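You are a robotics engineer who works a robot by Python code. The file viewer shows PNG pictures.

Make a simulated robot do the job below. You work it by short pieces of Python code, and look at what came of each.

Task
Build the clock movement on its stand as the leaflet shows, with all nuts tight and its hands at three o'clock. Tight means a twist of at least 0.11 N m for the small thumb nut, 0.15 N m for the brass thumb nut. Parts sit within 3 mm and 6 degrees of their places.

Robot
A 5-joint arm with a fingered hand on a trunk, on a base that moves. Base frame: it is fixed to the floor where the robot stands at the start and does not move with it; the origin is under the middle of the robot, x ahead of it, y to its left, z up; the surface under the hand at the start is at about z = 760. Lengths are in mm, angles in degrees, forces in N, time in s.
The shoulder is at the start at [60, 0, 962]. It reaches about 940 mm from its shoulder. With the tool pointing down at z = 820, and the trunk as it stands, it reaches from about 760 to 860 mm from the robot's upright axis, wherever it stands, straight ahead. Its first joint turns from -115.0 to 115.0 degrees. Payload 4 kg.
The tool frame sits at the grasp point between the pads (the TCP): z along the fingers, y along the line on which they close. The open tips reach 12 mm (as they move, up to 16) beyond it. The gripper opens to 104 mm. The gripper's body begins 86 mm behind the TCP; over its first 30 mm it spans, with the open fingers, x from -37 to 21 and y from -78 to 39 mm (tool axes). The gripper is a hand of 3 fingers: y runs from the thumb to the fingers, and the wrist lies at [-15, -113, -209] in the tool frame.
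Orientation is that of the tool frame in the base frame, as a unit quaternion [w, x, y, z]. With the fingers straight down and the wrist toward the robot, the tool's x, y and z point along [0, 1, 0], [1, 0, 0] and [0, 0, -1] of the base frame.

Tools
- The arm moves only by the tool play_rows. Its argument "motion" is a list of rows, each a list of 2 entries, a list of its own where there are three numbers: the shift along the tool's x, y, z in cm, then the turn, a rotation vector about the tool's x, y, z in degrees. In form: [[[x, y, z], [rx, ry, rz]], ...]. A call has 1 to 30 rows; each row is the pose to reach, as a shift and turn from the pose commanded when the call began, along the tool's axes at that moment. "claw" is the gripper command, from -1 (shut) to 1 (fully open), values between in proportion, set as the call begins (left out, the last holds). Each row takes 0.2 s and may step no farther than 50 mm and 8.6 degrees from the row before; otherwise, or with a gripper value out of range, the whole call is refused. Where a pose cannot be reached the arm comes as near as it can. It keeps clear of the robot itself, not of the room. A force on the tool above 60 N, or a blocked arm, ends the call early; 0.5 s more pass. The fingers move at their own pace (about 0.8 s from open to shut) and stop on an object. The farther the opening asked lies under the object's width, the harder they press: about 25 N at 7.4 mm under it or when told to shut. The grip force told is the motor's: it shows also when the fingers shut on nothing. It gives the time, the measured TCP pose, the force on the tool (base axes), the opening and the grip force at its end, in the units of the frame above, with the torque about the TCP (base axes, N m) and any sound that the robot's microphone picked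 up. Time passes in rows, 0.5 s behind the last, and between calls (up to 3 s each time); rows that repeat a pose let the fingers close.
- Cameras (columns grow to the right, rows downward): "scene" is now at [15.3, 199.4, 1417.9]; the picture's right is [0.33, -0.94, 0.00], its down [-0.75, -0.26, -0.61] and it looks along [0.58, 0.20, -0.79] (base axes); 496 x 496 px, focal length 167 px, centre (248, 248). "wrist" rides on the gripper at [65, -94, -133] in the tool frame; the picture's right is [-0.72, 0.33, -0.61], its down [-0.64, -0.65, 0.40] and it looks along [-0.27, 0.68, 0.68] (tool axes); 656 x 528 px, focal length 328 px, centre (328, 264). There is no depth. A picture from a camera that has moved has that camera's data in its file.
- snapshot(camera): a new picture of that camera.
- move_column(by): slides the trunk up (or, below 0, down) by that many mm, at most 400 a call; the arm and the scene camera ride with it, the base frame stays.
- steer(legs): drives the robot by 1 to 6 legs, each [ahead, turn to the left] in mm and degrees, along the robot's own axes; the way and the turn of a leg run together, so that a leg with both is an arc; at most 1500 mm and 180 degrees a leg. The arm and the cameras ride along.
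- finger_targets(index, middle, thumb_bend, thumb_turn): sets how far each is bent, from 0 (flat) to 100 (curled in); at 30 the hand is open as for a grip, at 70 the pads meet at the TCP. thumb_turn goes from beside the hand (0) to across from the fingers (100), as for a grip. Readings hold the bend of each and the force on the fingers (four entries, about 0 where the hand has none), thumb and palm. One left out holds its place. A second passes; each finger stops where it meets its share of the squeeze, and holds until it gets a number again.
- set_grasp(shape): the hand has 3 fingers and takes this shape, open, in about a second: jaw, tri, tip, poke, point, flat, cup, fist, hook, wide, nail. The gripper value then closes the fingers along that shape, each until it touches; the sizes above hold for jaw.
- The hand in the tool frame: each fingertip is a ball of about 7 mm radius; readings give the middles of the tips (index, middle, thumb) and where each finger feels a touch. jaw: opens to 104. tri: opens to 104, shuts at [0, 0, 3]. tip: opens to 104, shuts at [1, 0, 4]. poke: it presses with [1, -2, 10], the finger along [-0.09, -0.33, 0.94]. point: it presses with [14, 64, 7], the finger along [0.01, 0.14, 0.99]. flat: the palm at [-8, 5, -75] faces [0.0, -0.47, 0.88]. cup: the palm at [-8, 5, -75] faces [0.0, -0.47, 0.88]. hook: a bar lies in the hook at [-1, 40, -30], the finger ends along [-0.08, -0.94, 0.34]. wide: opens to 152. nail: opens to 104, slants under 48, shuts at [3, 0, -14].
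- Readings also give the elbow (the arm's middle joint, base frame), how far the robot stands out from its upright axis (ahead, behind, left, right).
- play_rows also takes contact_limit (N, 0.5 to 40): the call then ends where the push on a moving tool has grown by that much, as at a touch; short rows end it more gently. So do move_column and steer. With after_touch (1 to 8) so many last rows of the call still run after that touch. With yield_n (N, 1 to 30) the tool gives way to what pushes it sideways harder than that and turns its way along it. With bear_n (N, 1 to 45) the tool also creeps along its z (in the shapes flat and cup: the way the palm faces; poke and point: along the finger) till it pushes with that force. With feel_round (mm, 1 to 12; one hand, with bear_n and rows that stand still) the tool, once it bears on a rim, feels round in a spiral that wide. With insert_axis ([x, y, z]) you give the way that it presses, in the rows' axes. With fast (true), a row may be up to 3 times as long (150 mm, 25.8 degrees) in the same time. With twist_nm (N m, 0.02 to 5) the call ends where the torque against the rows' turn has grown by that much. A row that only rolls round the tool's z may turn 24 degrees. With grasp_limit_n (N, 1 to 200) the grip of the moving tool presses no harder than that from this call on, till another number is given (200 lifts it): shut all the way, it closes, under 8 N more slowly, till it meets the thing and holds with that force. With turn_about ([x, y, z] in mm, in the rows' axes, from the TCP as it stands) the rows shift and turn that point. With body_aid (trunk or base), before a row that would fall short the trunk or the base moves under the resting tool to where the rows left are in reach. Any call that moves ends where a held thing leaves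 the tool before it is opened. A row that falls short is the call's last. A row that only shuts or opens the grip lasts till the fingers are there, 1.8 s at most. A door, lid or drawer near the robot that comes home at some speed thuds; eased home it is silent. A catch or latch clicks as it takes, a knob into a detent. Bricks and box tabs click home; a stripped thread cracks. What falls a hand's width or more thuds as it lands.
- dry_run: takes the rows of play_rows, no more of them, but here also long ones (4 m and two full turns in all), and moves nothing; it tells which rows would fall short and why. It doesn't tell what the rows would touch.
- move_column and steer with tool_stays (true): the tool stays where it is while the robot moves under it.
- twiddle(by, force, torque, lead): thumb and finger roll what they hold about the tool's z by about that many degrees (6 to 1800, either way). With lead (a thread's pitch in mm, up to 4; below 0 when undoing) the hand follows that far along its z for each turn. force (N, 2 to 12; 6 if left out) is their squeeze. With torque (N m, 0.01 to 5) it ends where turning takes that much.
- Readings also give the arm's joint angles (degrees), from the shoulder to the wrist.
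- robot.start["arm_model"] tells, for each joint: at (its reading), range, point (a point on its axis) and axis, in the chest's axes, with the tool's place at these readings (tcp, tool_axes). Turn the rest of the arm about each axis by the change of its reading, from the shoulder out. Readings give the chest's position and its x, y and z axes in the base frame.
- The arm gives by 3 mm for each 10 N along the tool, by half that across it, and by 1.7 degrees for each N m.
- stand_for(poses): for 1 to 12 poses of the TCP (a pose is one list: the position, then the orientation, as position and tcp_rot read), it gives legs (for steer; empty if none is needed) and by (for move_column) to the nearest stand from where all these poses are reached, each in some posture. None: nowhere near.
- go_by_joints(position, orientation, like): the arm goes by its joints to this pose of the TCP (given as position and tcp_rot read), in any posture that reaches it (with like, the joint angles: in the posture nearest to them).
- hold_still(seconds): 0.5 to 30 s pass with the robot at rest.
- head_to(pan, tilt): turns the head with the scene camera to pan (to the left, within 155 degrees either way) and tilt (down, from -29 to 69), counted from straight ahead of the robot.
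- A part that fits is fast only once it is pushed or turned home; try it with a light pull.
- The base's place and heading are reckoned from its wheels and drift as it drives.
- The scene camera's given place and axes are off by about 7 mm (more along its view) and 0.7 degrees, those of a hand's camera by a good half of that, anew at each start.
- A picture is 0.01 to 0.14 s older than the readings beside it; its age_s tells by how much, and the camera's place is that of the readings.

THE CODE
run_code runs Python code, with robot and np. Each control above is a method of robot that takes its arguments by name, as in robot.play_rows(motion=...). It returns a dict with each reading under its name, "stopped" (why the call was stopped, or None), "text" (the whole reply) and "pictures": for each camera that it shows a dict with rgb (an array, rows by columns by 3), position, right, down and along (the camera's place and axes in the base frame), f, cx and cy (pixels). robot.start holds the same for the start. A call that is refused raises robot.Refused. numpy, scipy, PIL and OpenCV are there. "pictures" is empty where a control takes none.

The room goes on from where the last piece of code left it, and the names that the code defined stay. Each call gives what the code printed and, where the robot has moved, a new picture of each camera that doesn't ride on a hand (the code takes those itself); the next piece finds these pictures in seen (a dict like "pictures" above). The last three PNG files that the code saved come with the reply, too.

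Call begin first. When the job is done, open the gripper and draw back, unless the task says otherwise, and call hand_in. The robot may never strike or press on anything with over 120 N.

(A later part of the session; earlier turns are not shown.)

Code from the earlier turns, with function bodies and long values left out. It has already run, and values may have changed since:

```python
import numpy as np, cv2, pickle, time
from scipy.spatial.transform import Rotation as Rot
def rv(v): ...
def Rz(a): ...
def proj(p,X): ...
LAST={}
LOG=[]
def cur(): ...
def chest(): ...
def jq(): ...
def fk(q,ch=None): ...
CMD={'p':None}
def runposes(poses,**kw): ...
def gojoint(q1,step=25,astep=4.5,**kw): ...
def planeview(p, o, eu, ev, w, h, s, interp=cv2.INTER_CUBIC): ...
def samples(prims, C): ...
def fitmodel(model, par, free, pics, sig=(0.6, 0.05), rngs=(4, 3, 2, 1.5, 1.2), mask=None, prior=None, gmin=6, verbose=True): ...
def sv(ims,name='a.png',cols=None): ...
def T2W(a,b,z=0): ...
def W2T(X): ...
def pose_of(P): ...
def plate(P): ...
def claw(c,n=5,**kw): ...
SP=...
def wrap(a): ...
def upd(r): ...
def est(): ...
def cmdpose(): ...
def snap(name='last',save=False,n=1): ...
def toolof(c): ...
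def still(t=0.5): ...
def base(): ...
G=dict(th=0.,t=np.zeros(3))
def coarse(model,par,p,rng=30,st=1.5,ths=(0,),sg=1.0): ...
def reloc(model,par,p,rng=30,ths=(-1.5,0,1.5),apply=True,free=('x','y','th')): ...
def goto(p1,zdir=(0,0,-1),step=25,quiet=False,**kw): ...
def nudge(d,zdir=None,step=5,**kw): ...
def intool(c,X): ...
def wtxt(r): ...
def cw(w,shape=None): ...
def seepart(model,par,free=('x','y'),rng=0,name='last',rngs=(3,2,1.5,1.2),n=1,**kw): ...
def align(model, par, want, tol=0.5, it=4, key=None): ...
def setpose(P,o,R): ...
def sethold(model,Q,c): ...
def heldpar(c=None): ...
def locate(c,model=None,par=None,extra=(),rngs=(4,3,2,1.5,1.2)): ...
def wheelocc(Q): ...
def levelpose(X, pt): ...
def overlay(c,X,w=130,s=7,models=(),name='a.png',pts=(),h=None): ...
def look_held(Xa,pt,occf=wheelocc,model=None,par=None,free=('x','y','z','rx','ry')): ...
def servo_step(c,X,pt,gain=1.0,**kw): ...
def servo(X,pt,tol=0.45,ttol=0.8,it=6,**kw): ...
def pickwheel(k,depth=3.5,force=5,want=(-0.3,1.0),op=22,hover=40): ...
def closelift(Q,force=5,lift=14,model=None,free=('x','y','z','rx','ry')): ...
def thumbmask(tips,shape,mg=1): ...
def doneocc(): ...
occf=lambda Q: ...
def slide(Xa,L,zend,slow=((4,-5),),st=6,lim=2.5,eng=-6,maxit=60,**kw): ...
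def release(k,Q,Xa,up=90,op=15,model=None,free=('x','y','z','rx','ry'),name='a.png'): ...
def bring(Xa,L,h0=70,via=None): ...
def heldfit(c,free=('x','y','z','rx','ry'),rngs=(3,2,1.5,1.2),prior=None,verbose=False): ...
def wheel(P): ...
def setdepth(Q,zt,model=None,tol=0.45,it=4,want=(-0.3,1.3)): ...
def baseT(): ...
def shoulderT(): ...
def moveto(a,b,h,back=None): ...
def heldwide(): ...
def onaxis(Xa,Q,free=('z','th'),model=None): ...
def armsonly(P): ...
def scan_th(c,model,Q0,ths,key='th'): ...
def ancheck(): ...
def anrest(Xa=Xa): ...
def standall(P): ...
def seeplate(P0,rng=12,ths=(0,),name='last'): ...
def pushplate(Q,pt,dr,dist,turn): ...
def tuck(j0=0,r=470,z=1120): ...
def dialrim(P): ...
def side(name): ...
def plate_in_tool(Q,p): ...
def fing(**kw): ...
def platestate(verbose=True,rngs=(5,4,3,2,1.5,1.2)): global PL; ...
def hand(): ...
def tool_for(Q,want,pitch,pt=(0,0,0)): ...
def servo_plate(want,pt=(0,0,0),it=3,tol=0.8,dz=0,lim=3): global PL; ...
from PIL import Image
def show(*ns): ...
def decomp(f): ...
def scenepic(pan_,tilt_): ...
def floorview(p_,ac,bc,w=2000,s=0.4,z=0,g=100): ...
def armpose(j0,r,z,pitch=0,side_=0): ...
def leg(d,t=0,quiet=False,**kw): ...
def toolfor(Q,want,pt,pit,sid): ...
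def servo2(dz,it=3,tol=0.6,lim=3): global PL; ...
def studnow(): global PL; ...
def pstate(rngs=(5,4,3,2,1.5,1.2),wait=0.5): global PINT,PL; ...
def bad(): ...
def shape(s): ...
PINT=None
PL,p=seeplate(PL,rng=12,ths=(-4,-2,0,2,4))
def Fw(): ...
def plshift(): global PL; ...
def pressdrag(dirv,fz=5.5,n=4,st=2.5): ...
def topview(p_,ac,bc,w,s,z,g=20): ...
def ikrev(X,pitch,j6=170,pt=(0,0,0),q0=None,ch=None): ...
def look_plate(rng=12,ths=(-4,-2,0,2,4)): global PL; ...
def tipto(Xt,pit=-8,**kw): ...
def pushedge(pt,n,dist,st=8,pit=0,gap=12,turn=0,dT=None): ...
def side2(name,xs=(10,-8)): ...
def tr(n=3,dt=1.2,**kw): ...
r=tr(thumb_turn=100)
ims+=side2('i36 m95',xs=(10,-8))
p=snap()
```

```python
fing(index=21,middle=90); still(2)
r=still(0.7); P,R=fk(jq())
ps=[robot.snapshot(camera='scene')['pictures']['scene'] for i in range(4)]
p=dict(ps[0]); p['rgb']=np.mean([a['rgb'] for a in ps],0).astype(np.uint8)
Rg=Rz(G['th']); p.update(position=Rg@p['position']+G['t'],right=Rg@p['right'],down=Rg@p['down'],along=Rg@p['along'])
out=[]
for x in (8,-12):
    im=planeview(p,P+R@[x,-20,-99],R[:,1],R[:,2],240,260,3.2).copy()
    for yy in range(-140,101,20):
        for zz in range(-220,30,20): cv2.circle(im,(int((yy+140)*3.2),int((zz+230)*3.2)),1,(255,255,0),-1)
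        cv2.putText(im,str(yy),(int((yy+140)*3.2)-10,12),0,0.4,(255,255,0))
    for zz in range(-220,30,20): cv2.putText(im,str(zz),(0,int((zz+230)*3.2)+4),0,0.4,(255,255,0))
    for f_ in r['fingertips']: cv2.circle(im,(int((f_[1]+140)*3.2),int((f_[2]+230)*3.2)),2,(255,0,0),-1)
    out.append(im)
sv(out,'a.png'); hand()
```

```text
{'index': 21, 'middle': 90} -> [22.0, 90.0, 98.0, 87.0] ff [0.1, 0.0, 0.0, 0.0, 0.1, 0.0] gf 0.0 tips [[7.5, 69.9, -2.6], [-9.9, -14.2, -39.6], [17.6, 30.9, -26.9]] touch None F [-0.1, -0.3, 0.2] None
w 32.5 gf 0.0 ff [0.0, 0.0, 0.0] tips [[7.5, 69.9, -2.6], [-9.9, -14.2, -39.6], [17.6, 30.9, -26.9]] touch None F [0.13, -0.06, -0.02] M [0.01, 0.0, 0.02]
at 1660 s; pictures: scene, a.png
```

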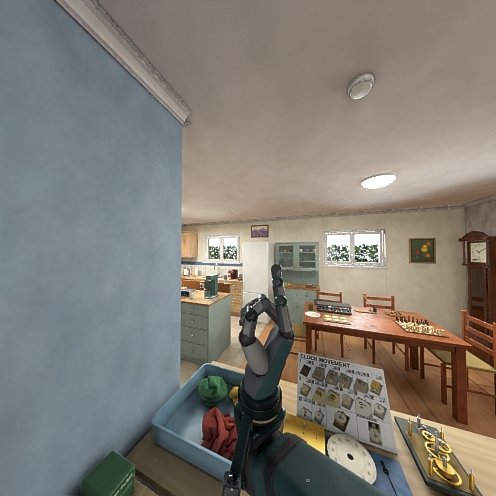

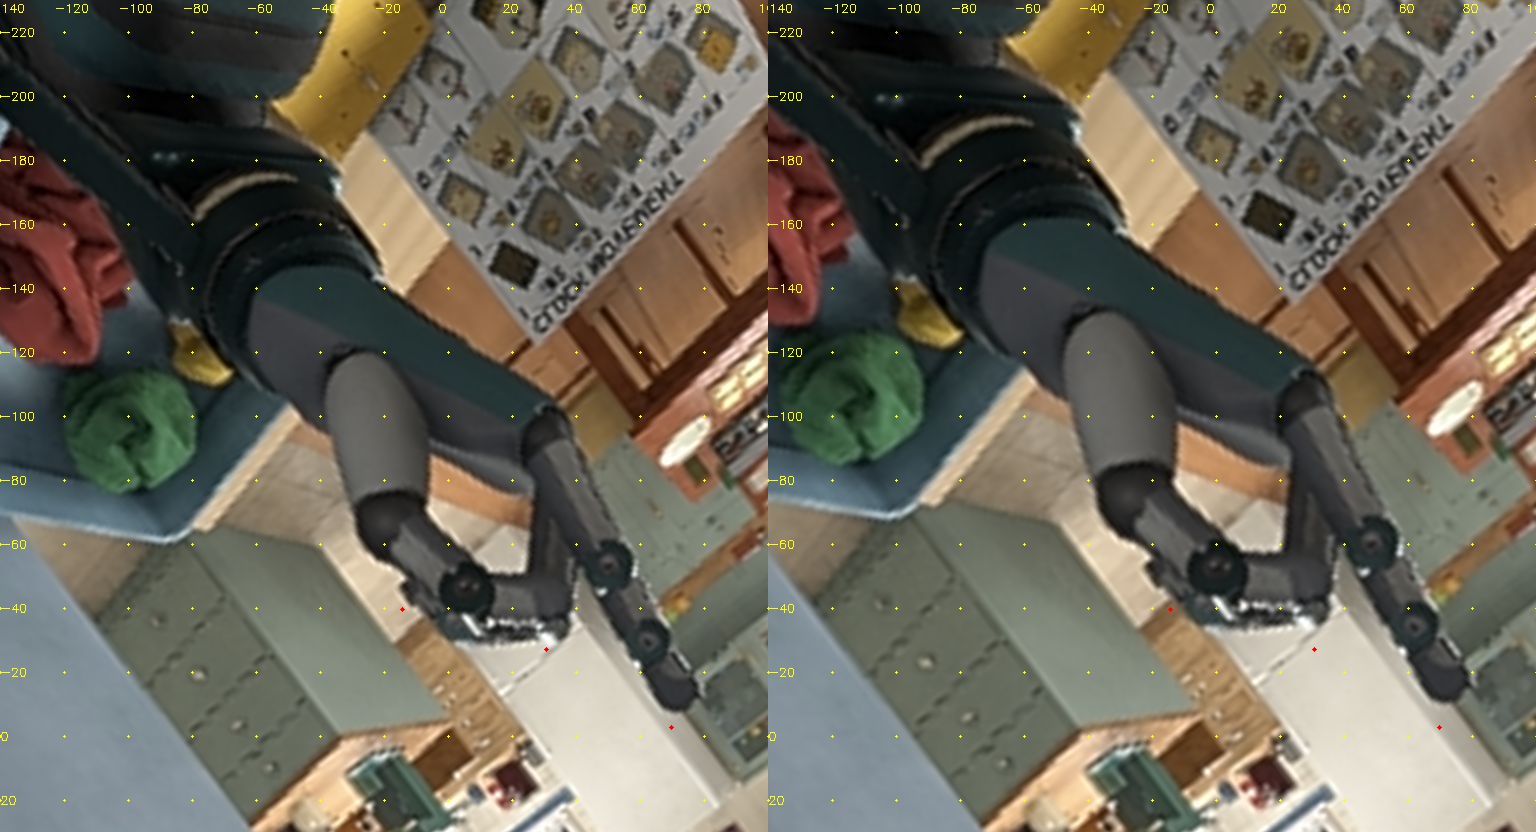

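```python
upd(robot.head_to(pan=-5,tilt=45))
gojoint([0,5,115,-20,0]); r=gojoint([0,5,115,-20,-171.3],astep=7); print(jq(),'short' in r['text'])
J6=-171.3
def revpose(Xt,pitch,pt,q0=None):
    q,e=ikrev(Xt,pitch,J6,pt,q0=q0); assert e<0.5,e; return q
def revgo(Xt,pitch,pt,step=5,astep=2.5,**kw):
    P,R=cmdpose(); pt=np.array(pt,float); X0=P+R@pt; p0=np.degrees(np.arcsin(-R[2,2]))
    n=int(max(1,np.ceil(np.linalg.norm(Xt-X0)/step),np.ceil(abs(pitch-p0)/astep))); q=jq(); out=[]
    for i in range(1,n+1):
        q=revpose(X0+(Xt-X0)*i/n,p0+(pitch-p0)*i/n,pt,q0=q); out.append(fk(q))
    r=runposes(out,**kw)
    if 'short' in r['text']: print('SHORT',wtxt(r)[:2])
    return r
def revstate(pt=None):
    P,R=est(); pt=np.array(LAST['fingertips'][0] if pt is None else pt,float)
    print('t%.0f tip'%LAST['clock'],W2T(P+R@pt).round(1),'pitch %.1f dir %.1f'%(np.degrees(np.arcsin(-R[2,2])),np.degrees(np.arctan2(*W2T(R@[0,0.44,0.9])[1::-1]))),'F',Fw().round(1),'ff',[LAST['finger forces'][i] for i in (0,1,4)],'touch',LAST.get('touch'),'j6',jq()[4])
ITIP=np.array([7.5,69.9,-2.6])
q=revpose(T2W(650,358,900),-5,ITIP,q0=[0,45,100,-20]); print(q)
gojoint(q); still(); revstate(); hand()
p=snap(); Image.fromarray(p['rgb']).resize((1312,1056),Image.LANCZOS).save('a.png')
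overlay(p,pose_of(PL)[0]+T2W(-30,0,0),330,3,[plate(PL)],'b.png')
```

```text
[  -0.1    4.7  115.2  -20.2 -171.3] False
[  -1.69   36.83  109.69  -24.85 -171.3 ]
t1678 tip [649.3 360.2 899.8] pitch -5.3 dir 17.8 F [-0.2  0.2 -0. ] ff [0.0, 0.0, 0.0] touch None j6 -171.2
w 32.5 gf 0.0 ff [0.0, 0.0, 0.0] tips [[7.5, 69.9, -2.6], [-9.9, -14.2, -39.6], [17.6, 30.9, -26.9]] touch None F [-0.26, 0.15, -0.01] M [-0.03, 0.01, -0.02]
at 1677 s; pictures: scene, a.png, b.png
```

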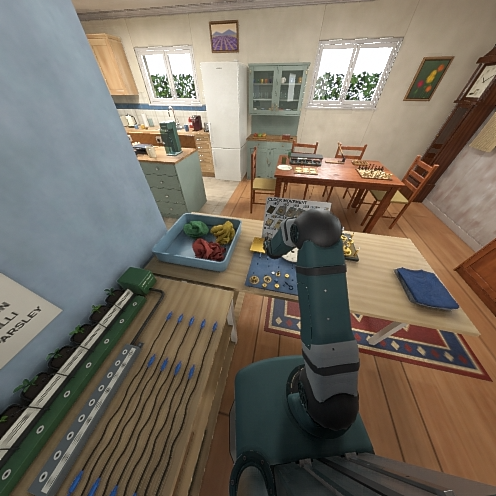

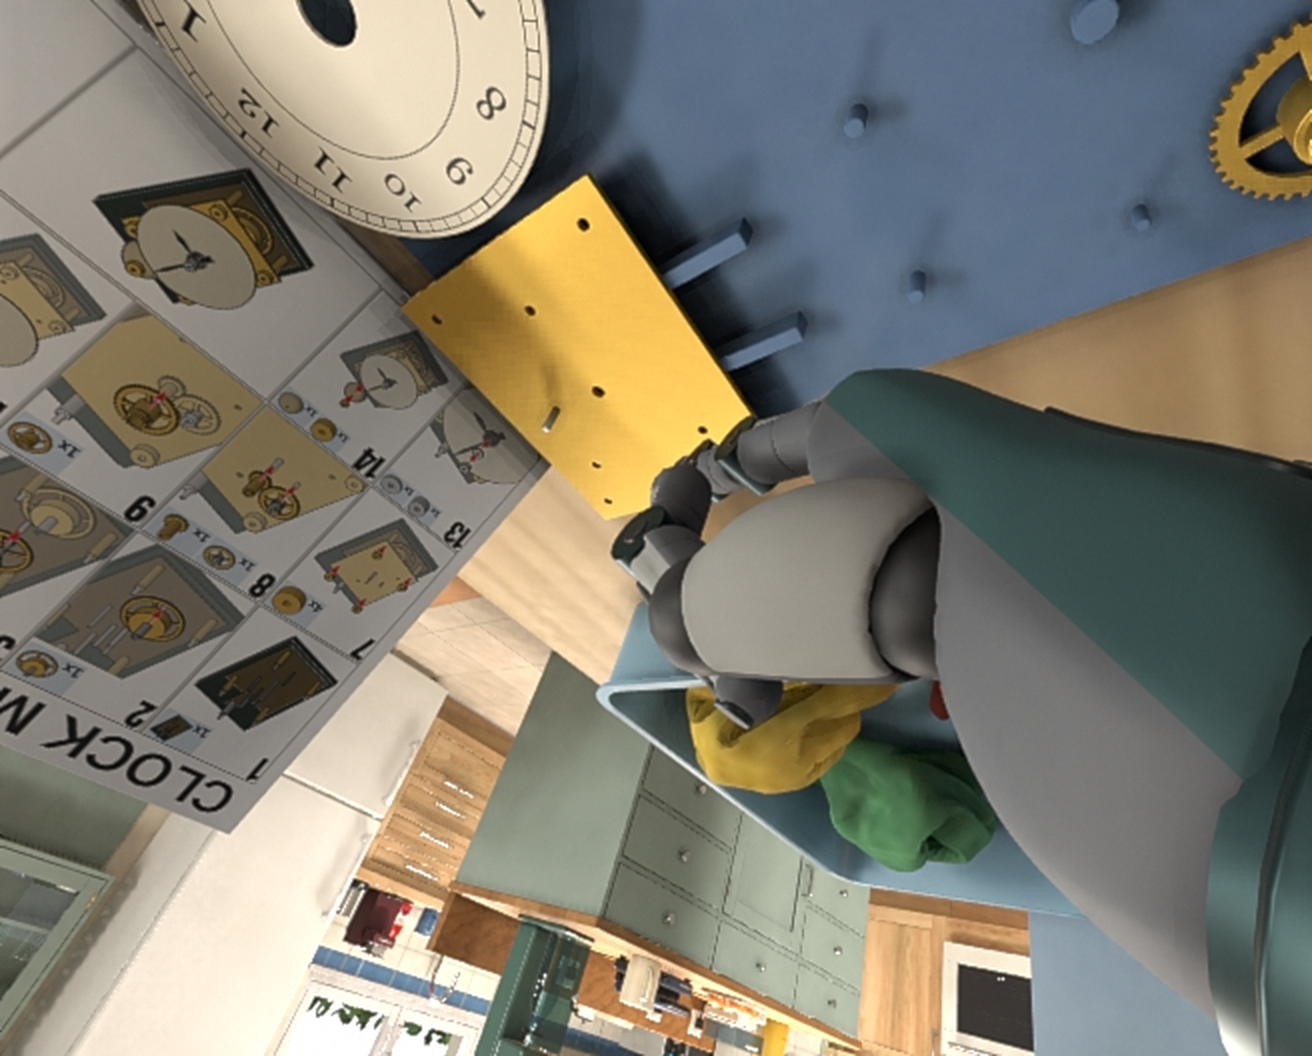

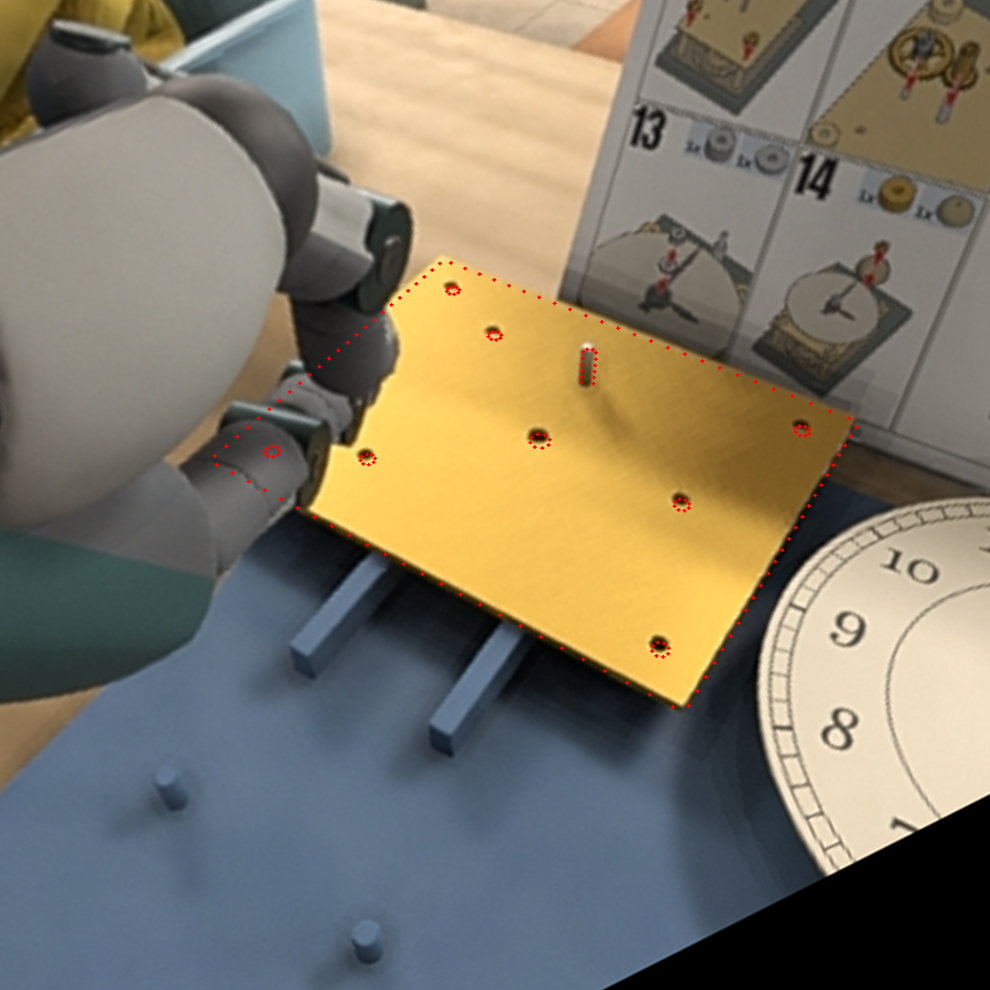

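```python
def revarm(j0,r,z,pitch=-10,pt=None):
    c,C=chest(); az=np.radians(-j0); X=c+C@[60+r*np.cos(az),r*np.sin(az),0]; X[2]=z
    q0=jq().copy(); q0[0]=j0
    return revpose(X,pitch,ITIP if pt is None else pt,q0=q0)
gojoint(revarm(0,600,1060))
B=baseT(); tgt=np.array([-112,156]); d=tgt-B[:2]; hd=wrap(np.degrees(np.arctan2(d[1],d[0]))+180)
leg(0,wrap(hd-B[2])); leg(-np.linalg.norm(tgt-baseT()[:2]))
leg(0,wrap(15-baseT()[2])); gojoint(revarm(50,600,1060)); leg(0,wrap(60-baseT()[2]))
upd(robot.head_to(pan=-30,tilt=55))
q=revpose(T2W(650,355,890),-5,ITIP); print(q); gojoint(q); still(); p=snap()
Q=reloc(plate,PL,p,rng=40,ths=(-3,-1.5,0,1.5,3)); print(fitmodel.med,shoulderT(),baseT()); CMD['p']=None; revstate()
overlay(p,pose_of(PL)[0]+T2W(-30,0,0),330,3,[plate(PL)],'b.png')
```

```text
leg 0 -42.4 -> [-55.8 134.9 -25.8] moved 5.8 -43.3 dt 2.4 None
leg -60.1 0 -> [-105.9  157.   -25.8] moved 54.8 0.0 dt 1.2 None
leg 0 40.8 -> [-110.6  155.5   16.3] moved 4.9 42.1 dt 2.5 None
leg 0 43.8 -> [-107.5  160.4   59. ] moved 5.8 42.7 dt 2.4 None
[  46.02   44.79   95.59  -18.71 -171.3 ]
n 129 med 0.14 x=546.04(0.10) y=647.93(0.08) th=-67.50(0.08)
shift [-2.63 -1.45  0.  ] -0.21
0.1361498212507124 [ -80.77  211.18 1090.8 ] [-110.93  162.22   58.64]
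t1697 tip [647.  354.  889.2] pitch -4.9 dir 10.8 F [ 0.1 -0.2  0. ] ff [0.0, 0.0, 0.0] touch None j6 -171.4
at 1697 s; pictures: scene, b.png
```

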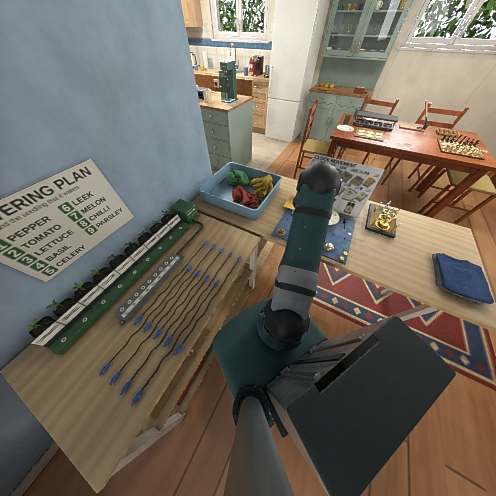

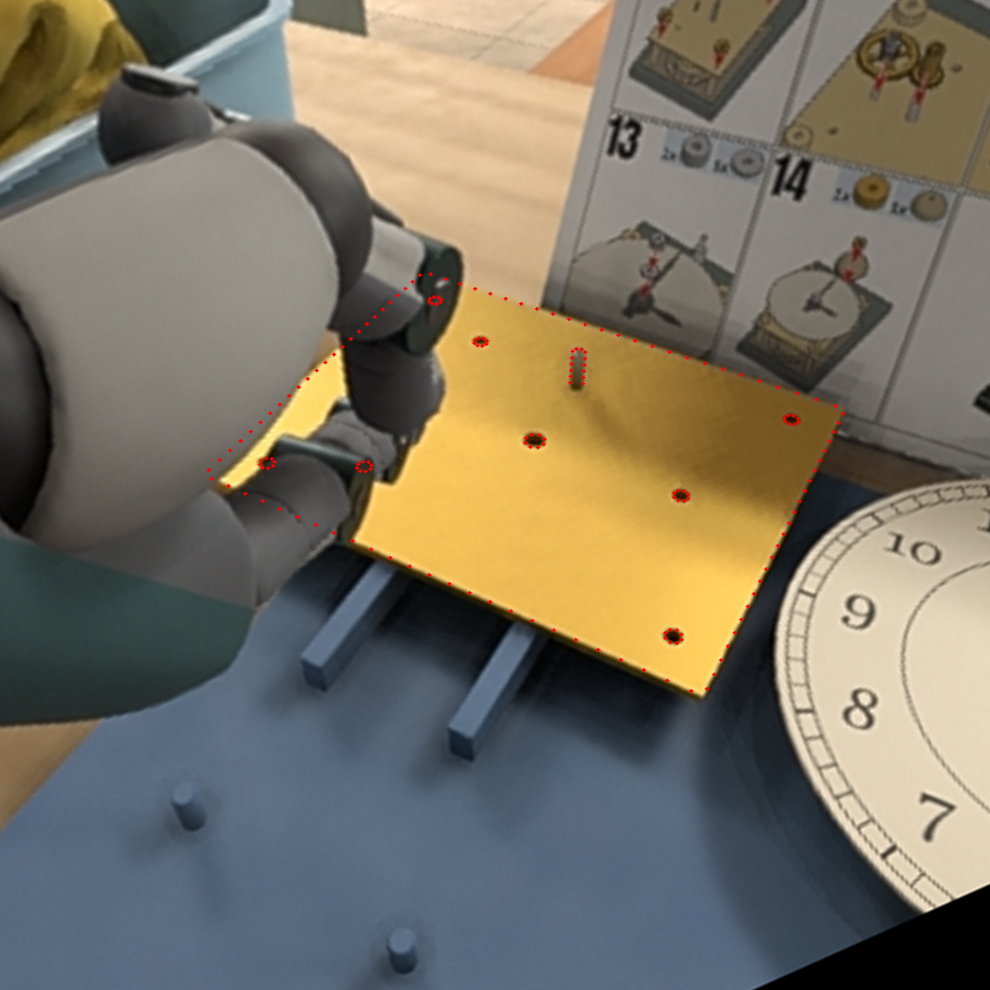

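```python
FD=26.5
revgo(T2W(668,363,830),12-FD,ITIP,step=12); still(); p=snap()
Q=reloc(plate,PL,p,rng=6,ths=(0,)); CMD['p']=None; revstate()
revgo(T2W(670,364,786),12-FD,ITIP,step=6,contact_limit=2); still(); p=snap()
Q=reloc(plate,PL,p,rng=4,ths=(0,),free=('x','y')); CMD['p']=None; revstate()
r=revgo(T2W(671,364,771),12-FD,ITIP,step=1.5,contact_limit=1.5); still(); revstate()
p=snap(); overlay(p,T2W(685,360,780),170,6,[plate(PL)],'b.png',pts=[toolof(p)[0]+toolof(p)[1]@ITIP])
```

```text
n 119 med 0.16 x=544.64(0.10) y=645.09(0.08) th=-67.79(0.08)
shift [-0.2   0.59  0.  ] 0.07
t1699 tip [668.  363.4 829.8] pitch -14.5 dir 11.3 F [-0.2 -0.6  0.3] ff [0.0, 0.0, 0.1] touch None j6 -171.4
n 126 med 0.40 x=545.73(0.14) y=645.95(0.10)
shift [-1.55  0.23  0.  ] 0.00
t1702 tip [668.5 362.8 786.2] pitch -14.5 dir 11.2 F [ 0.  -0.1  0. ] ff [0.0, 0.0, 0.0] touch None j6 -171.4
STOPPED stopped in row 11: the force on the tool changed by as much as was asked; the commanded pose now lies on the row's line, as far along as the tool got
t1705 tip [671.5 365.5 776.3] pitch -14.7 dir 11.3 F [ 0.2 -0.3  4.2] ff [3.0, 0.0, 0.0] touch [[11.8, 77.4, 0.1], None, None] j6 -171.4
at 1705 s; pictures: scene, b.png
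```

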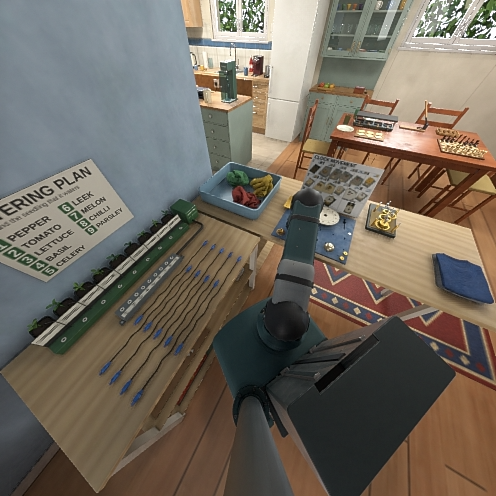

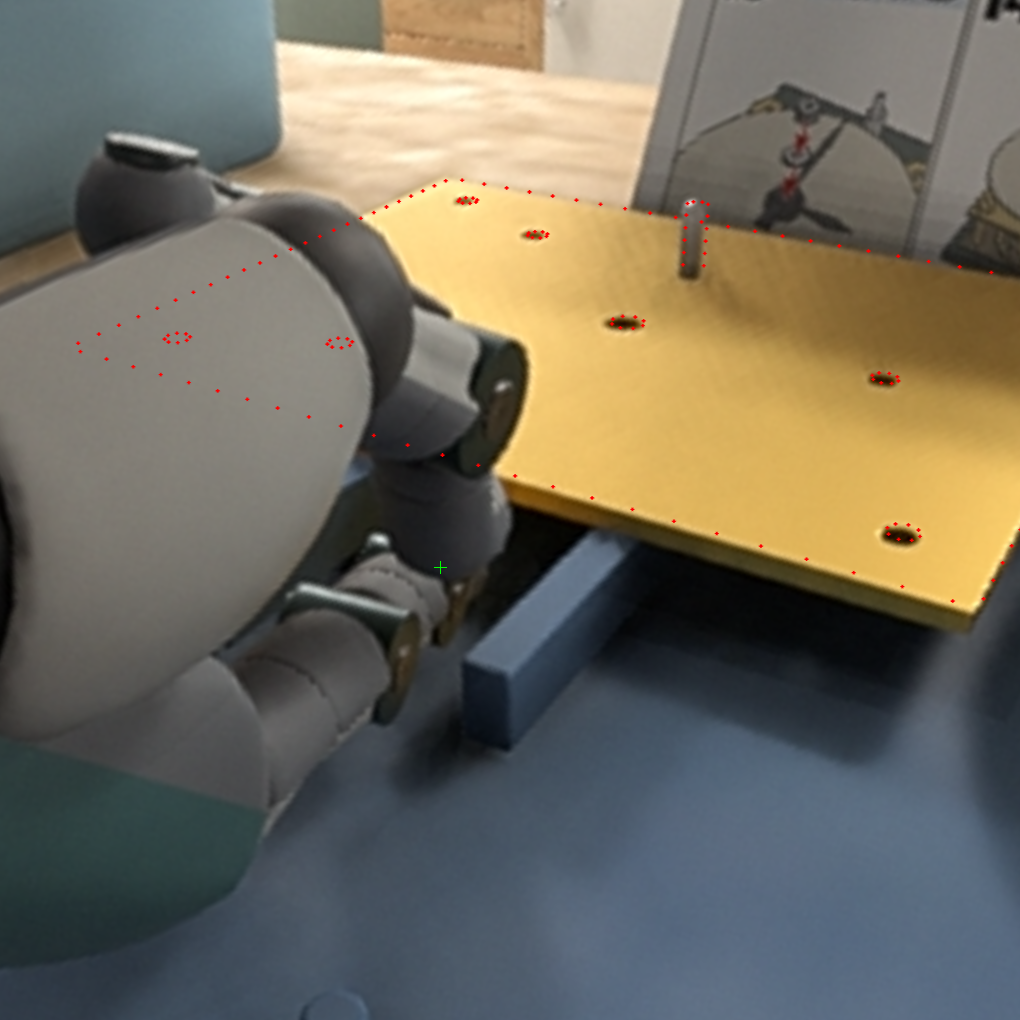

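```python
def pfree(rng=0,prior=None,free=('x','y','th','z','rx','ry'),rngs=(6,5,4,3,2,1.5,1.2),wait=0.5,Q0=None):
    global PL,PINT
    still(wait); p=snap(); Q=dict(PL if Q0 is None else Q0)
    if rng: Q=coarse(plate,Q,p,rng,1.0)
    Q=fitmodel(plate,Q,list(free),[p],sig=None,rngs=rngs,prior=prior or dict(z=3,rx=3,ry=3),verbose=False)[0]; PL=Q
    o,R=pose_of(Q); P,Rt=toolof(p); PINT=(Rt.T@(o-P),Rt.T@R); up=W2T(R[:,2])
    print('   plate',W2T(o).round(1),'yaw %.1f'%(Q['th']-SP['th']),'normal(T a,b) deg',np.degrees(up[:2]).round(1),'ctr in tool',PINT[0].round(1),'med %.2f'%fitmodel.med); return p
p=pfree()
ZT=777.0
for a in (678,684,689,694):
    r=revgo(T2W(a,364,ZT),12-FD,ITIP,step=2,contact_limit=5); p=pfree(); revstate()
    if r['stopped']: break
overlay(p,T2W(700,360,780),200,5,[plate(PL)],'b.png',pts=[toolof(p)[0]+toolof(p)[1]@ITIP])
```

```text
plate [754.7 372.3 786.8] yaw -91.5 normal(T a,b) deg [0.1 0.1] ctr in tool [11.8 79.5 81.8] med 0.09
   plate [754.5 373.2 787. ] yaw -91.3 normal(T a,b) deg [0.1 0. ] ctr in tool [10.7 79.1 75.7] med 0.12
t1707 tip [677.6 364.  777.3] pitch -14.4 dir 11.1 F [-1.   0.7  3.4] ff [2.8, 0.0, 0.0] touch [[12.0, 78.9, -0.2], None, None] j6 -171.1
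   plate [754.3 371.8 786.7] yaw -91.4 normal(T a,b) deg [0.2 0.1] ctr in tool [ 9.5 77.6 69.5] med 0.08
t1709 tip [684.  364.6 776.2] pitch -14.2 dir 11.0 F [-0.7 -0.5  3.9] ff [4.1, 0.0, 0.1] touch [[10.6, 78.2, 0.2], None, None] j6 -171.2
   plate [755.3 372.1 787.3] yaw -91.3 normal(T a,b) deg [-0.  0.] ctr in tool [ 8.2 76.7 65.8] med 0.11
t1711 tip [688.5 365.  776.7] pitch -14.4 dir 11.0 F [-1.6 -1.3  4.1] ff [6.0, 0.0, 0.1] touch [[9.6, 74.7, -0.8], None, None] j6 -171.4
   plate [758.9 372.2 786. ] yaw -91.4 normal(T a,b) deg [-1.5  0.2] ctr in tool [ 7.  77.9 63.2] med 0.16
t1712 tip [693.  366.6 776.2] pitch -14.5 dir 10.8 F [-1.2 -1.4  4.1] ff [5.9, 0.0, 0.1] touch [[8.0, 75.5, -8.4], None, None] j6 -171.5
at 1712 s; pictures: scene, b.png
```

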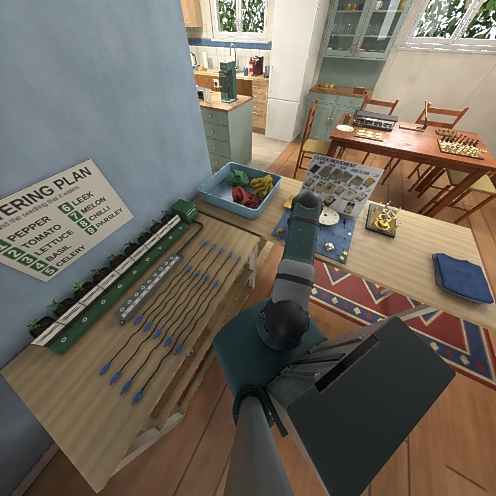

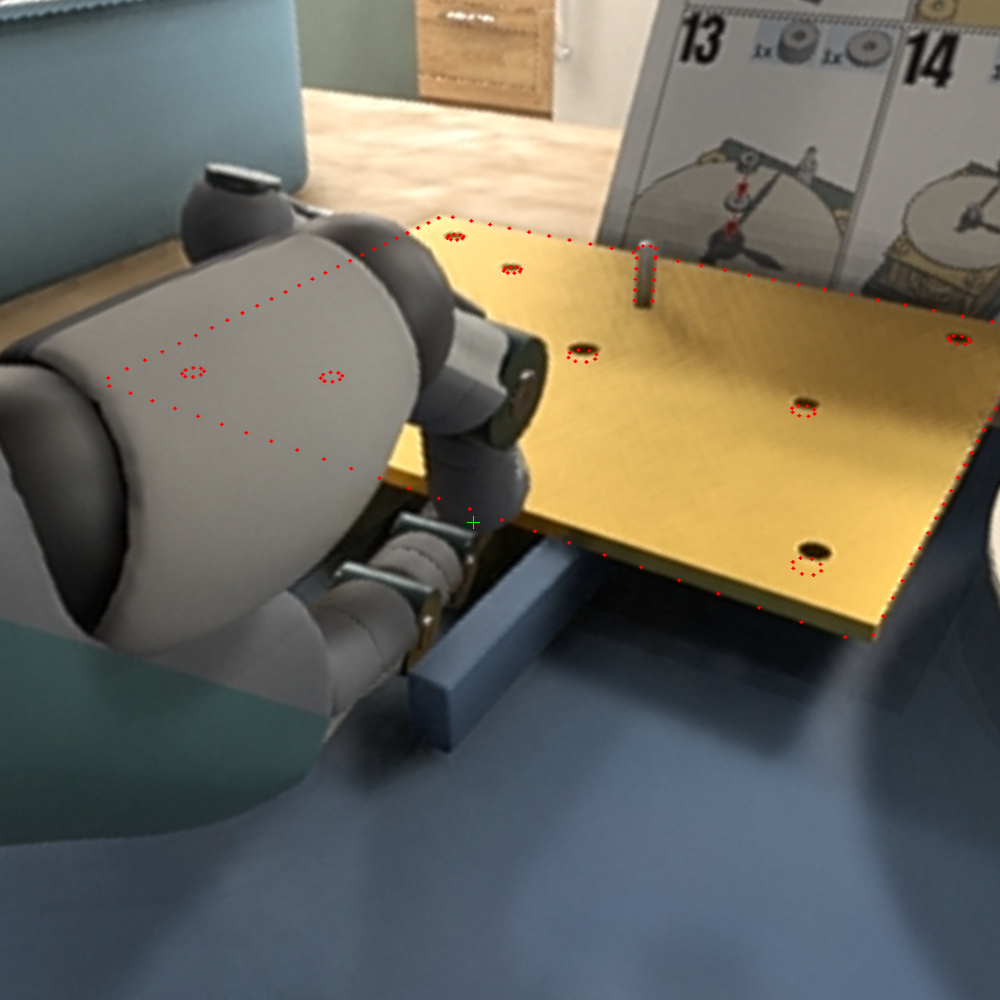

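```python
def plate2(P):
    pr,oc=plate(P); o,R=pose_of(P); W=lambda a,b,z:o+R@np.array([a,b,z],float)
    pr=list(pr)+[('seg',W(-P['A'],-P['B'],-4),W(P['A'],-P['B'],-4),25)]
    return pr,oc
def score(model,Q,p):
    pr,oc=model(Q); P,T_,I=samples(pr,p['position']); uv=proj(p,P); t=proj(p,P+0.1*T_)-uv; t/=np.linalg.norm(t,axis=1,keepdims=True)+1e-12
    if 'gxy' not in p:
        g=cv2.GaussianBlur(p['rgb'].astype(np.float32),(0,0),0.8); p['gxy']=(cv2.Sobel(g,-1,1,0)/8,cv2.Sobel(g,-1,0,1)/8)
    ok=(uv[:,0]>2)&(uv[:,0]<653)&(uv[:,1]>2)&(uv[:,1]<525); uv=uv[ok]; t=t[ok]; u=uv.round().astype(int); m=p['mask'][u[:,1],u[:,0]]>0
    gx,gy=[g[u[:,1],u[:,0]] for g in p['gxy']]
    a=np.linalg.norm(-gx*t[:,1:]+gy*t[:,:1],axis=1); b=np.linalg.norm(gx*t[:,:1]+gy*t[:,1:],axis=1)
    return (np.sqrt(np.clip(a-b,0,40))*m).sum()
def moved(Q,d=(0,0,0),w=(0,0,0),about=None):
    o,R=pose_of(Q); Rw=rv(np.array(w,float)); c=o if about is None else about
    o=c+Rw@(o-c)+np.array(d,float); R=Rw@R; Q=dict(Q); setp(Q,o,R); return Q
def setp(Q,o,R):
    z=R[:,2]; ax=np.cross([0,0,1],z); s=np.linalg.norm(ax); w=ax/(s+1e-12)*np.degrees(np.arctan2(s,z[2])); R0=rv(w).T@R
    Q.update(x=o[0],y=o[1],z=o[2],rx=w[0],ry=w[1],th=np.degrees(np.arctan2(R0[1,0],R0[0,0])))
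def ptrack(cands,wait=0.5,top=3,p=None,quiet=False):
    global PL,PINT
    if p is None: still(wait); p=snap()
    cs=sorted(cands,key=lambda Q:-score(plate2,Q,p))[:top]; res=[]
    for Q in cs:
        Q=fitmodel(plate2,Q,['x','y','th','z','rx','ry'],[p],sig=None,rngs=(3,2.5,2,1.5,1.2),prior=dict(z=3,rx=3,ry=3),verbose=False)[0]; res.append((score(plate2,Q,p),fitmodel.med,Q))
    s,m,PL=max(res,key=lambda r:r[0])
    o,R=pose_of(PL); P,Rt=toolof(p); PINT=(Rt.T@(o-P),Rt.T@R); up=W2T(R[:,2])
    tip=R.T@(P+Rt@np.array(LAST['fingertips'][0])-o)
    if not quiet: print('   plate',W2T(o).round(1),'yaw %.1f'%wrap(PL['th']-SP['th']),'normal(T a,b)',np.degrees(up[:2]).round(1),'tip in plate',tip.round(1),'ctr in tool',PINT[0].round(1),'sc %.0f med %.2f'%(s,m))
    return p
def railcands(Q,ds=range(-2,13,2),ts=(-2,0,1.5,3,5)):
    piv=T2W(790,365,782.8); return [moved(moved(Q,T2W(d,0,0)),w=T2W(0,t,0),about=piv) for d in ds for t in ts]
PL.update(rx=0,ry=0,z=786.8)
p=ptrack(railcands(PL,range(-6,8,2)))
for a,z in ((699,777.5),(705,778),(711,778.5),(717,779)):
    r=revgo(T2W(a,363,z),12-FD,ITIP,step=2,contact_limit=6); p=ptrack(railcands(PL)); revstate()
    if r['stopped']: break
overlay(p,T2W(720,360,780),220,4.5,[plate2(PL)],'b.png',pts=[toolof(p)[0]+toolof(p)[1]@ITIP])
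```

```text
plate [759.3 371.5 787.5] yaw -89.4 normal(T a,b) [ 0.1 -0. ] tip in plate [  9.6 -65.3 -12.8] ctr in tool [10.6 73.7 65.5] sc 628 med 0.10
STOPPED stopped in row 3: the force on the tool changed by as much as was asked; the commanded pose now lies on the row's line, as far along as the tool got
   plate [759.8 372.  787.1] yaw -89.9 normal(T a,b) [0.8 0.1] tip in plate [  4.8 -63.5 -12.5] ctr in tool [ 5.1 74.2 61.2] sc 620 med 0.10
t1715 tip [696.9 367.5 776.1] pitch -14.4 dir 10.7 F [-0.6 -0.9  1. ] ff [6.8, 0.1, 0.0] touch [[2.6, 71.5, -3.2], None, None] j6 -171.7
at 1715 s; pictures: scene, b.png
```

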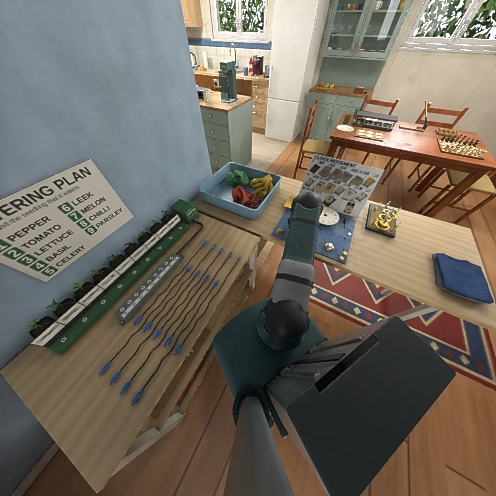

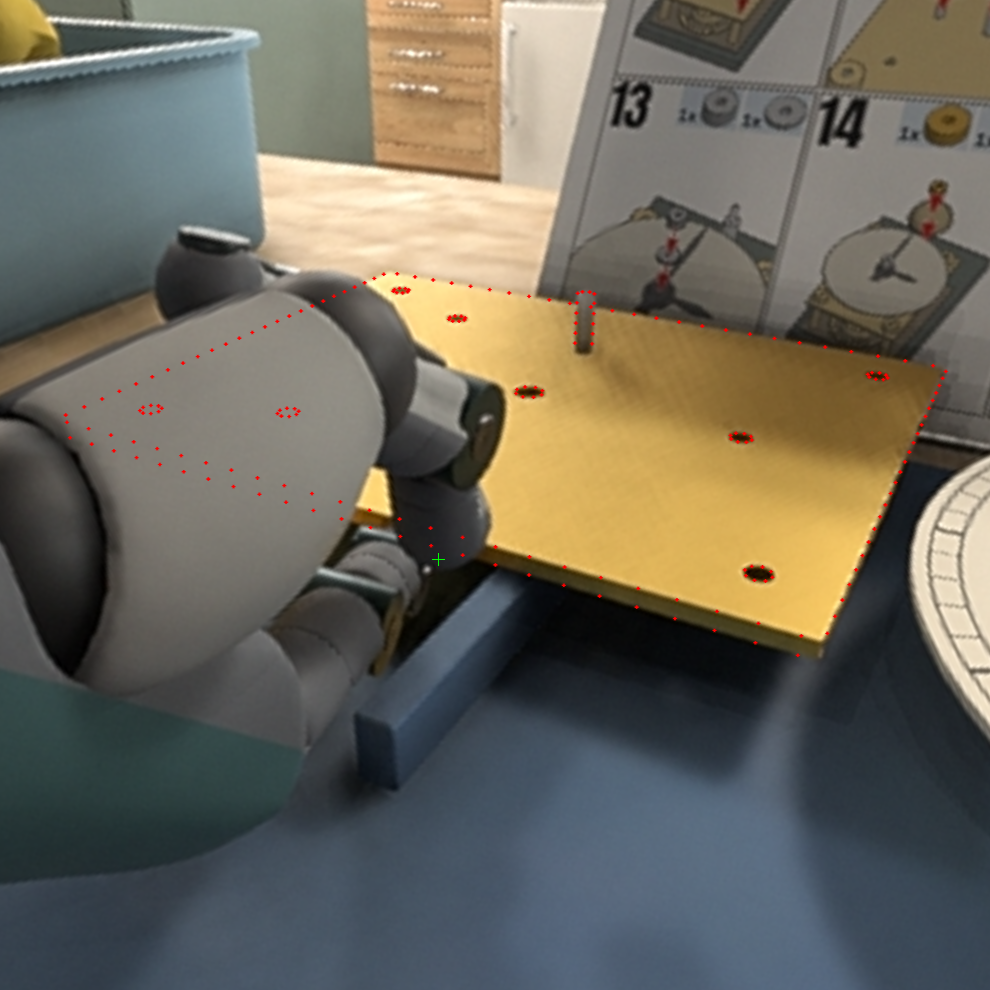

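```python
for a,b,z in ((702,368,778),(708,368,779),(714,368,780.5),(720,367,782)):
    r=revgo(T2W(a,b,z),12-FD,ITIP,step=2,contact_limit=6); p=ptrack(railcands(PL)); revstate()
    if r['stopped']: break
overlay(p,T2W(730,360,780),220,4.5,[plate2(PL)],'b.png',pts=[toolof(p)[0]+toolof(p)[1]@ITIP])
```

```text
plate [763.3 373.8 787.3] yaw -92.5 normal(T a,b) [0.1 0. ] tip in plate [  7.7 -63.4 -12.8] ctr in tool [15.2 77.4 60.2] sc 616 med 0.10
t1717 tip [700.5 369.5 775.5] pitch -14.7 dir 11.2 F [-0.8  1.5  3.5] ff [7.1, 0.1, 0.1] touch [[13.2, 76.1, -8.1], None, None] j6 -170.6
   plate [767.7 375.6 788.6] yaw -95.3 normal(T a,b) [ 1.2 -0.1] tip in plate [  5.1 -62.3 -13.8] ctr in tool [ 9.9 74.2 59.5] sc 584 med 0.15
t1719 tip [705.6 376.7 776.7] pitch -14.4 dir 11.0 F [-0.3 -1.7  1.5] ff [4.3, 0.0, 0.1] touch [[3.4, 71.3, -5.0], None, None] j6 -171.1
   plate [773.9 375.1 788.7] yaw -90.6 normal(T a,b) [2.  0.7] tip in plate [  9.4 -62.2 -15.3] ctr in tool [12.6 77.  59.9] sc 480 med 0.22
t1721 tip [712.  366.9 777.4] pitch -14.6 dir 11.0 F [-0.5  0.1 -0.6] ff [2.7, 0.0, 0.0] touch [[15.7, 70.6, -8.1], None, None] j6 -170.8
   plate [777.9 377.  787.4] yaw -92.2 normal(T a,b) [1.4 0. ] tip in plate [  4.3 -63.8 -13.3] ctr in tool [ 7.5 80.3 57.1] sc 600 med 0.10
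t1723 tip [713.9 375.4 776.1] pitch -14.4 dir 10.7 F [-0.1 -0.1 -0.8] ff [2.1, 0.1, 0.0] touch [[1.2, 72.5, -10.7], None, None] j6 -171.1
at 1723 s; pictures: scene, b.png
```

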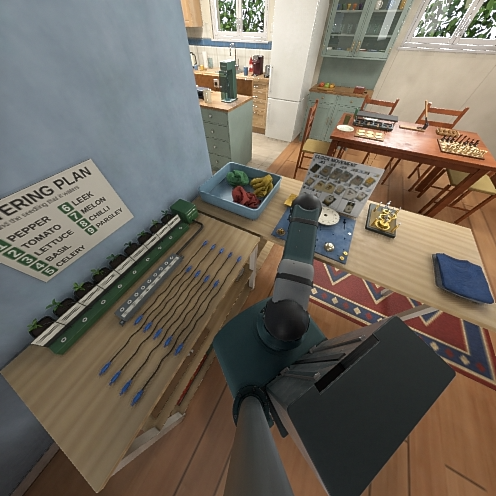

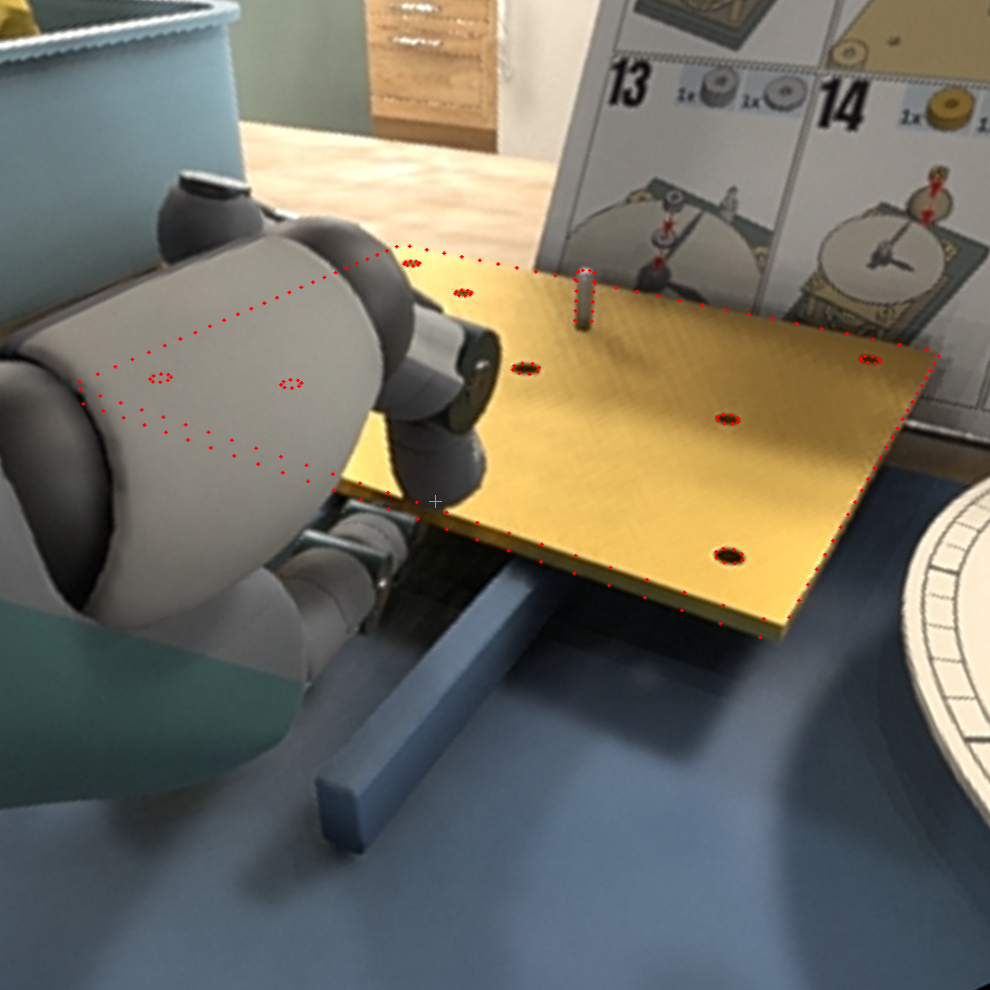

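```python
for t in LOG[-7:]:
    print(' | '.join(l for l in t.split('\n') if any(k in l for k in ('clock','position','tcp_rot','joint','ft_force','robot x','stop','short','row')) or ':' not in l)); print()
print(CMD['p'],cur()[0],est()[0],fk(jq())[0])
print(Rot.from_matrix(CMD['R'].T@est()[1]).as_rotvec(degrees=True))
still(2); revstate()
```

```text
clock: 1710.2 | position: [480.9, 565.1, 846.1] | tcp_rot: [0.706, -0.505, 0.351, -0.35] | ft_force: [-2.1, -0.5, 3.3] | joint angles: [45.9, 66.9, 0.0, 82.4, 0.0, -36.8, -171.2] | joints allow a turn about the tool's z of: [0.0, 0.0] | robot x, y, heading: [-173.8, 92.0, 80.5] | chest position: [-174.5, 89.3, 1090.8]

clock: 1711.8 | position: [485.9, 567.1, 845.4] | tcp_rot: [0.707, -0.506, 0.349, -0.35] | ft_force: [-2.1, -1.7, 4.0] | joint angles: [46.0, 67.4, 0.0, 80.9, 0.0, -35.8, -171.2] | joints allow a turn about the tool's z of: [0.0, 0.0] | robot x, y, heading: [-173.8, 92.0, 80.5] | chest position: [-174.6, 89.1, 1090.8]

clock: 1714.2 | position: [491.5, 570.2, 843.3] | tcp_rot: [0.705, -0.505, 0.352, -0.352] | ft_force: [-1.2, 2.8, -1.8] | joint angles: [46.2, 68.0, 0.0, 79.7, 0.0, -35.3, -171.2] | joints allow a turn about the tool's z of: [0.0, 0.0] | robot x, y, heading: [-173.8, 92.1, 80.5] | chest position: [-174.0, 89.9, 1090.8] | stopped in row 3: the force on the tool changed by as much as was asked; the commanded pose now lies on the row's line, as far along as the tool got

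clock: 1716.1 | position: [493.3, 573.3, 848.6] | tcp_rot: [0.709, -0.502, 0.35, -0.351] | ft_force: [1.8, -1.1, 2.2] | joint angles: [45.9, 68.2, 0.0, 78.7, 0.0, -34.8, -171.1] | joints allow a turn about the tool's z of: [0.0, 0.0] | robot x, y, heading: [-173.8, 92.0, 80.4] | chest position: [-174.1, 89.1, 1090.8]

clock: 1718.0 | position: [497.5, 579.4, 849.3] | tcp_rot: [0.71, -0.501, 0.351, -0.348] | ft_force: [-1.6, 0.9, 2.7] | joint angles: [45.8, 68.8, 0.0, 77.0, 0.0, -33.6, -170.7] | joints allow a turn about the tool's z of: [0.0, 0.0] | robot x, y, heading: [-173.8, 92.1, 80.5] | chest position: [-174.4, 89.4, 1090.9]

clock: 1720.1 | position: [505.1, 579.2, 849.3] | tcp_rot: [0.708, -0.502, 0.351, -0.351] | ft_force: [-0.5, -0.6, -1.7] | joint angles: [46.0, 69.2, 0.0, 75.5, 0.0, -32.6, -171.0] | joints allow a turn about the tool's z of: [0.0, 0.0] | robot x, y, heading: [-173.8, 92.0, 80.4] | chest position: [-174.7, 88.9, 1090.9]

clock: 1722.1 | position: [510.8, 581.0, 851.3] | tcp_rot: [0.707, -0.503, 0.352, -0.35] | ft_force: [-0.9, 0.1, -1.6] | joint angles: [46.1, 69.6, 0.0, 74.1, 0.0, -31.4, -170.9] | joints allow a turn about the tool's z of: [0.0, 0.0] | robot x, y, heading: [-173.8, 92.0, 80.5] | chest position: [-174.8, 88.9, 1090.9]

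[500.59 615.11 850.67] [499.18 615.43 851.7 ] [498.85 615.54 851.48] [498.74 615.57 851.01]
[-0.1   0.02  0.2 ]
t1725 tip [713.8 375.5 776.1] pitch -14.4 dir 10.7 F [-0.1 -0.4 -0.2] ff [2.6, 0.0, 0.0] touch [[2.1, 75.3, -9.4], None, None] j6 -171.1
at 1725 s; pictures: scene
```

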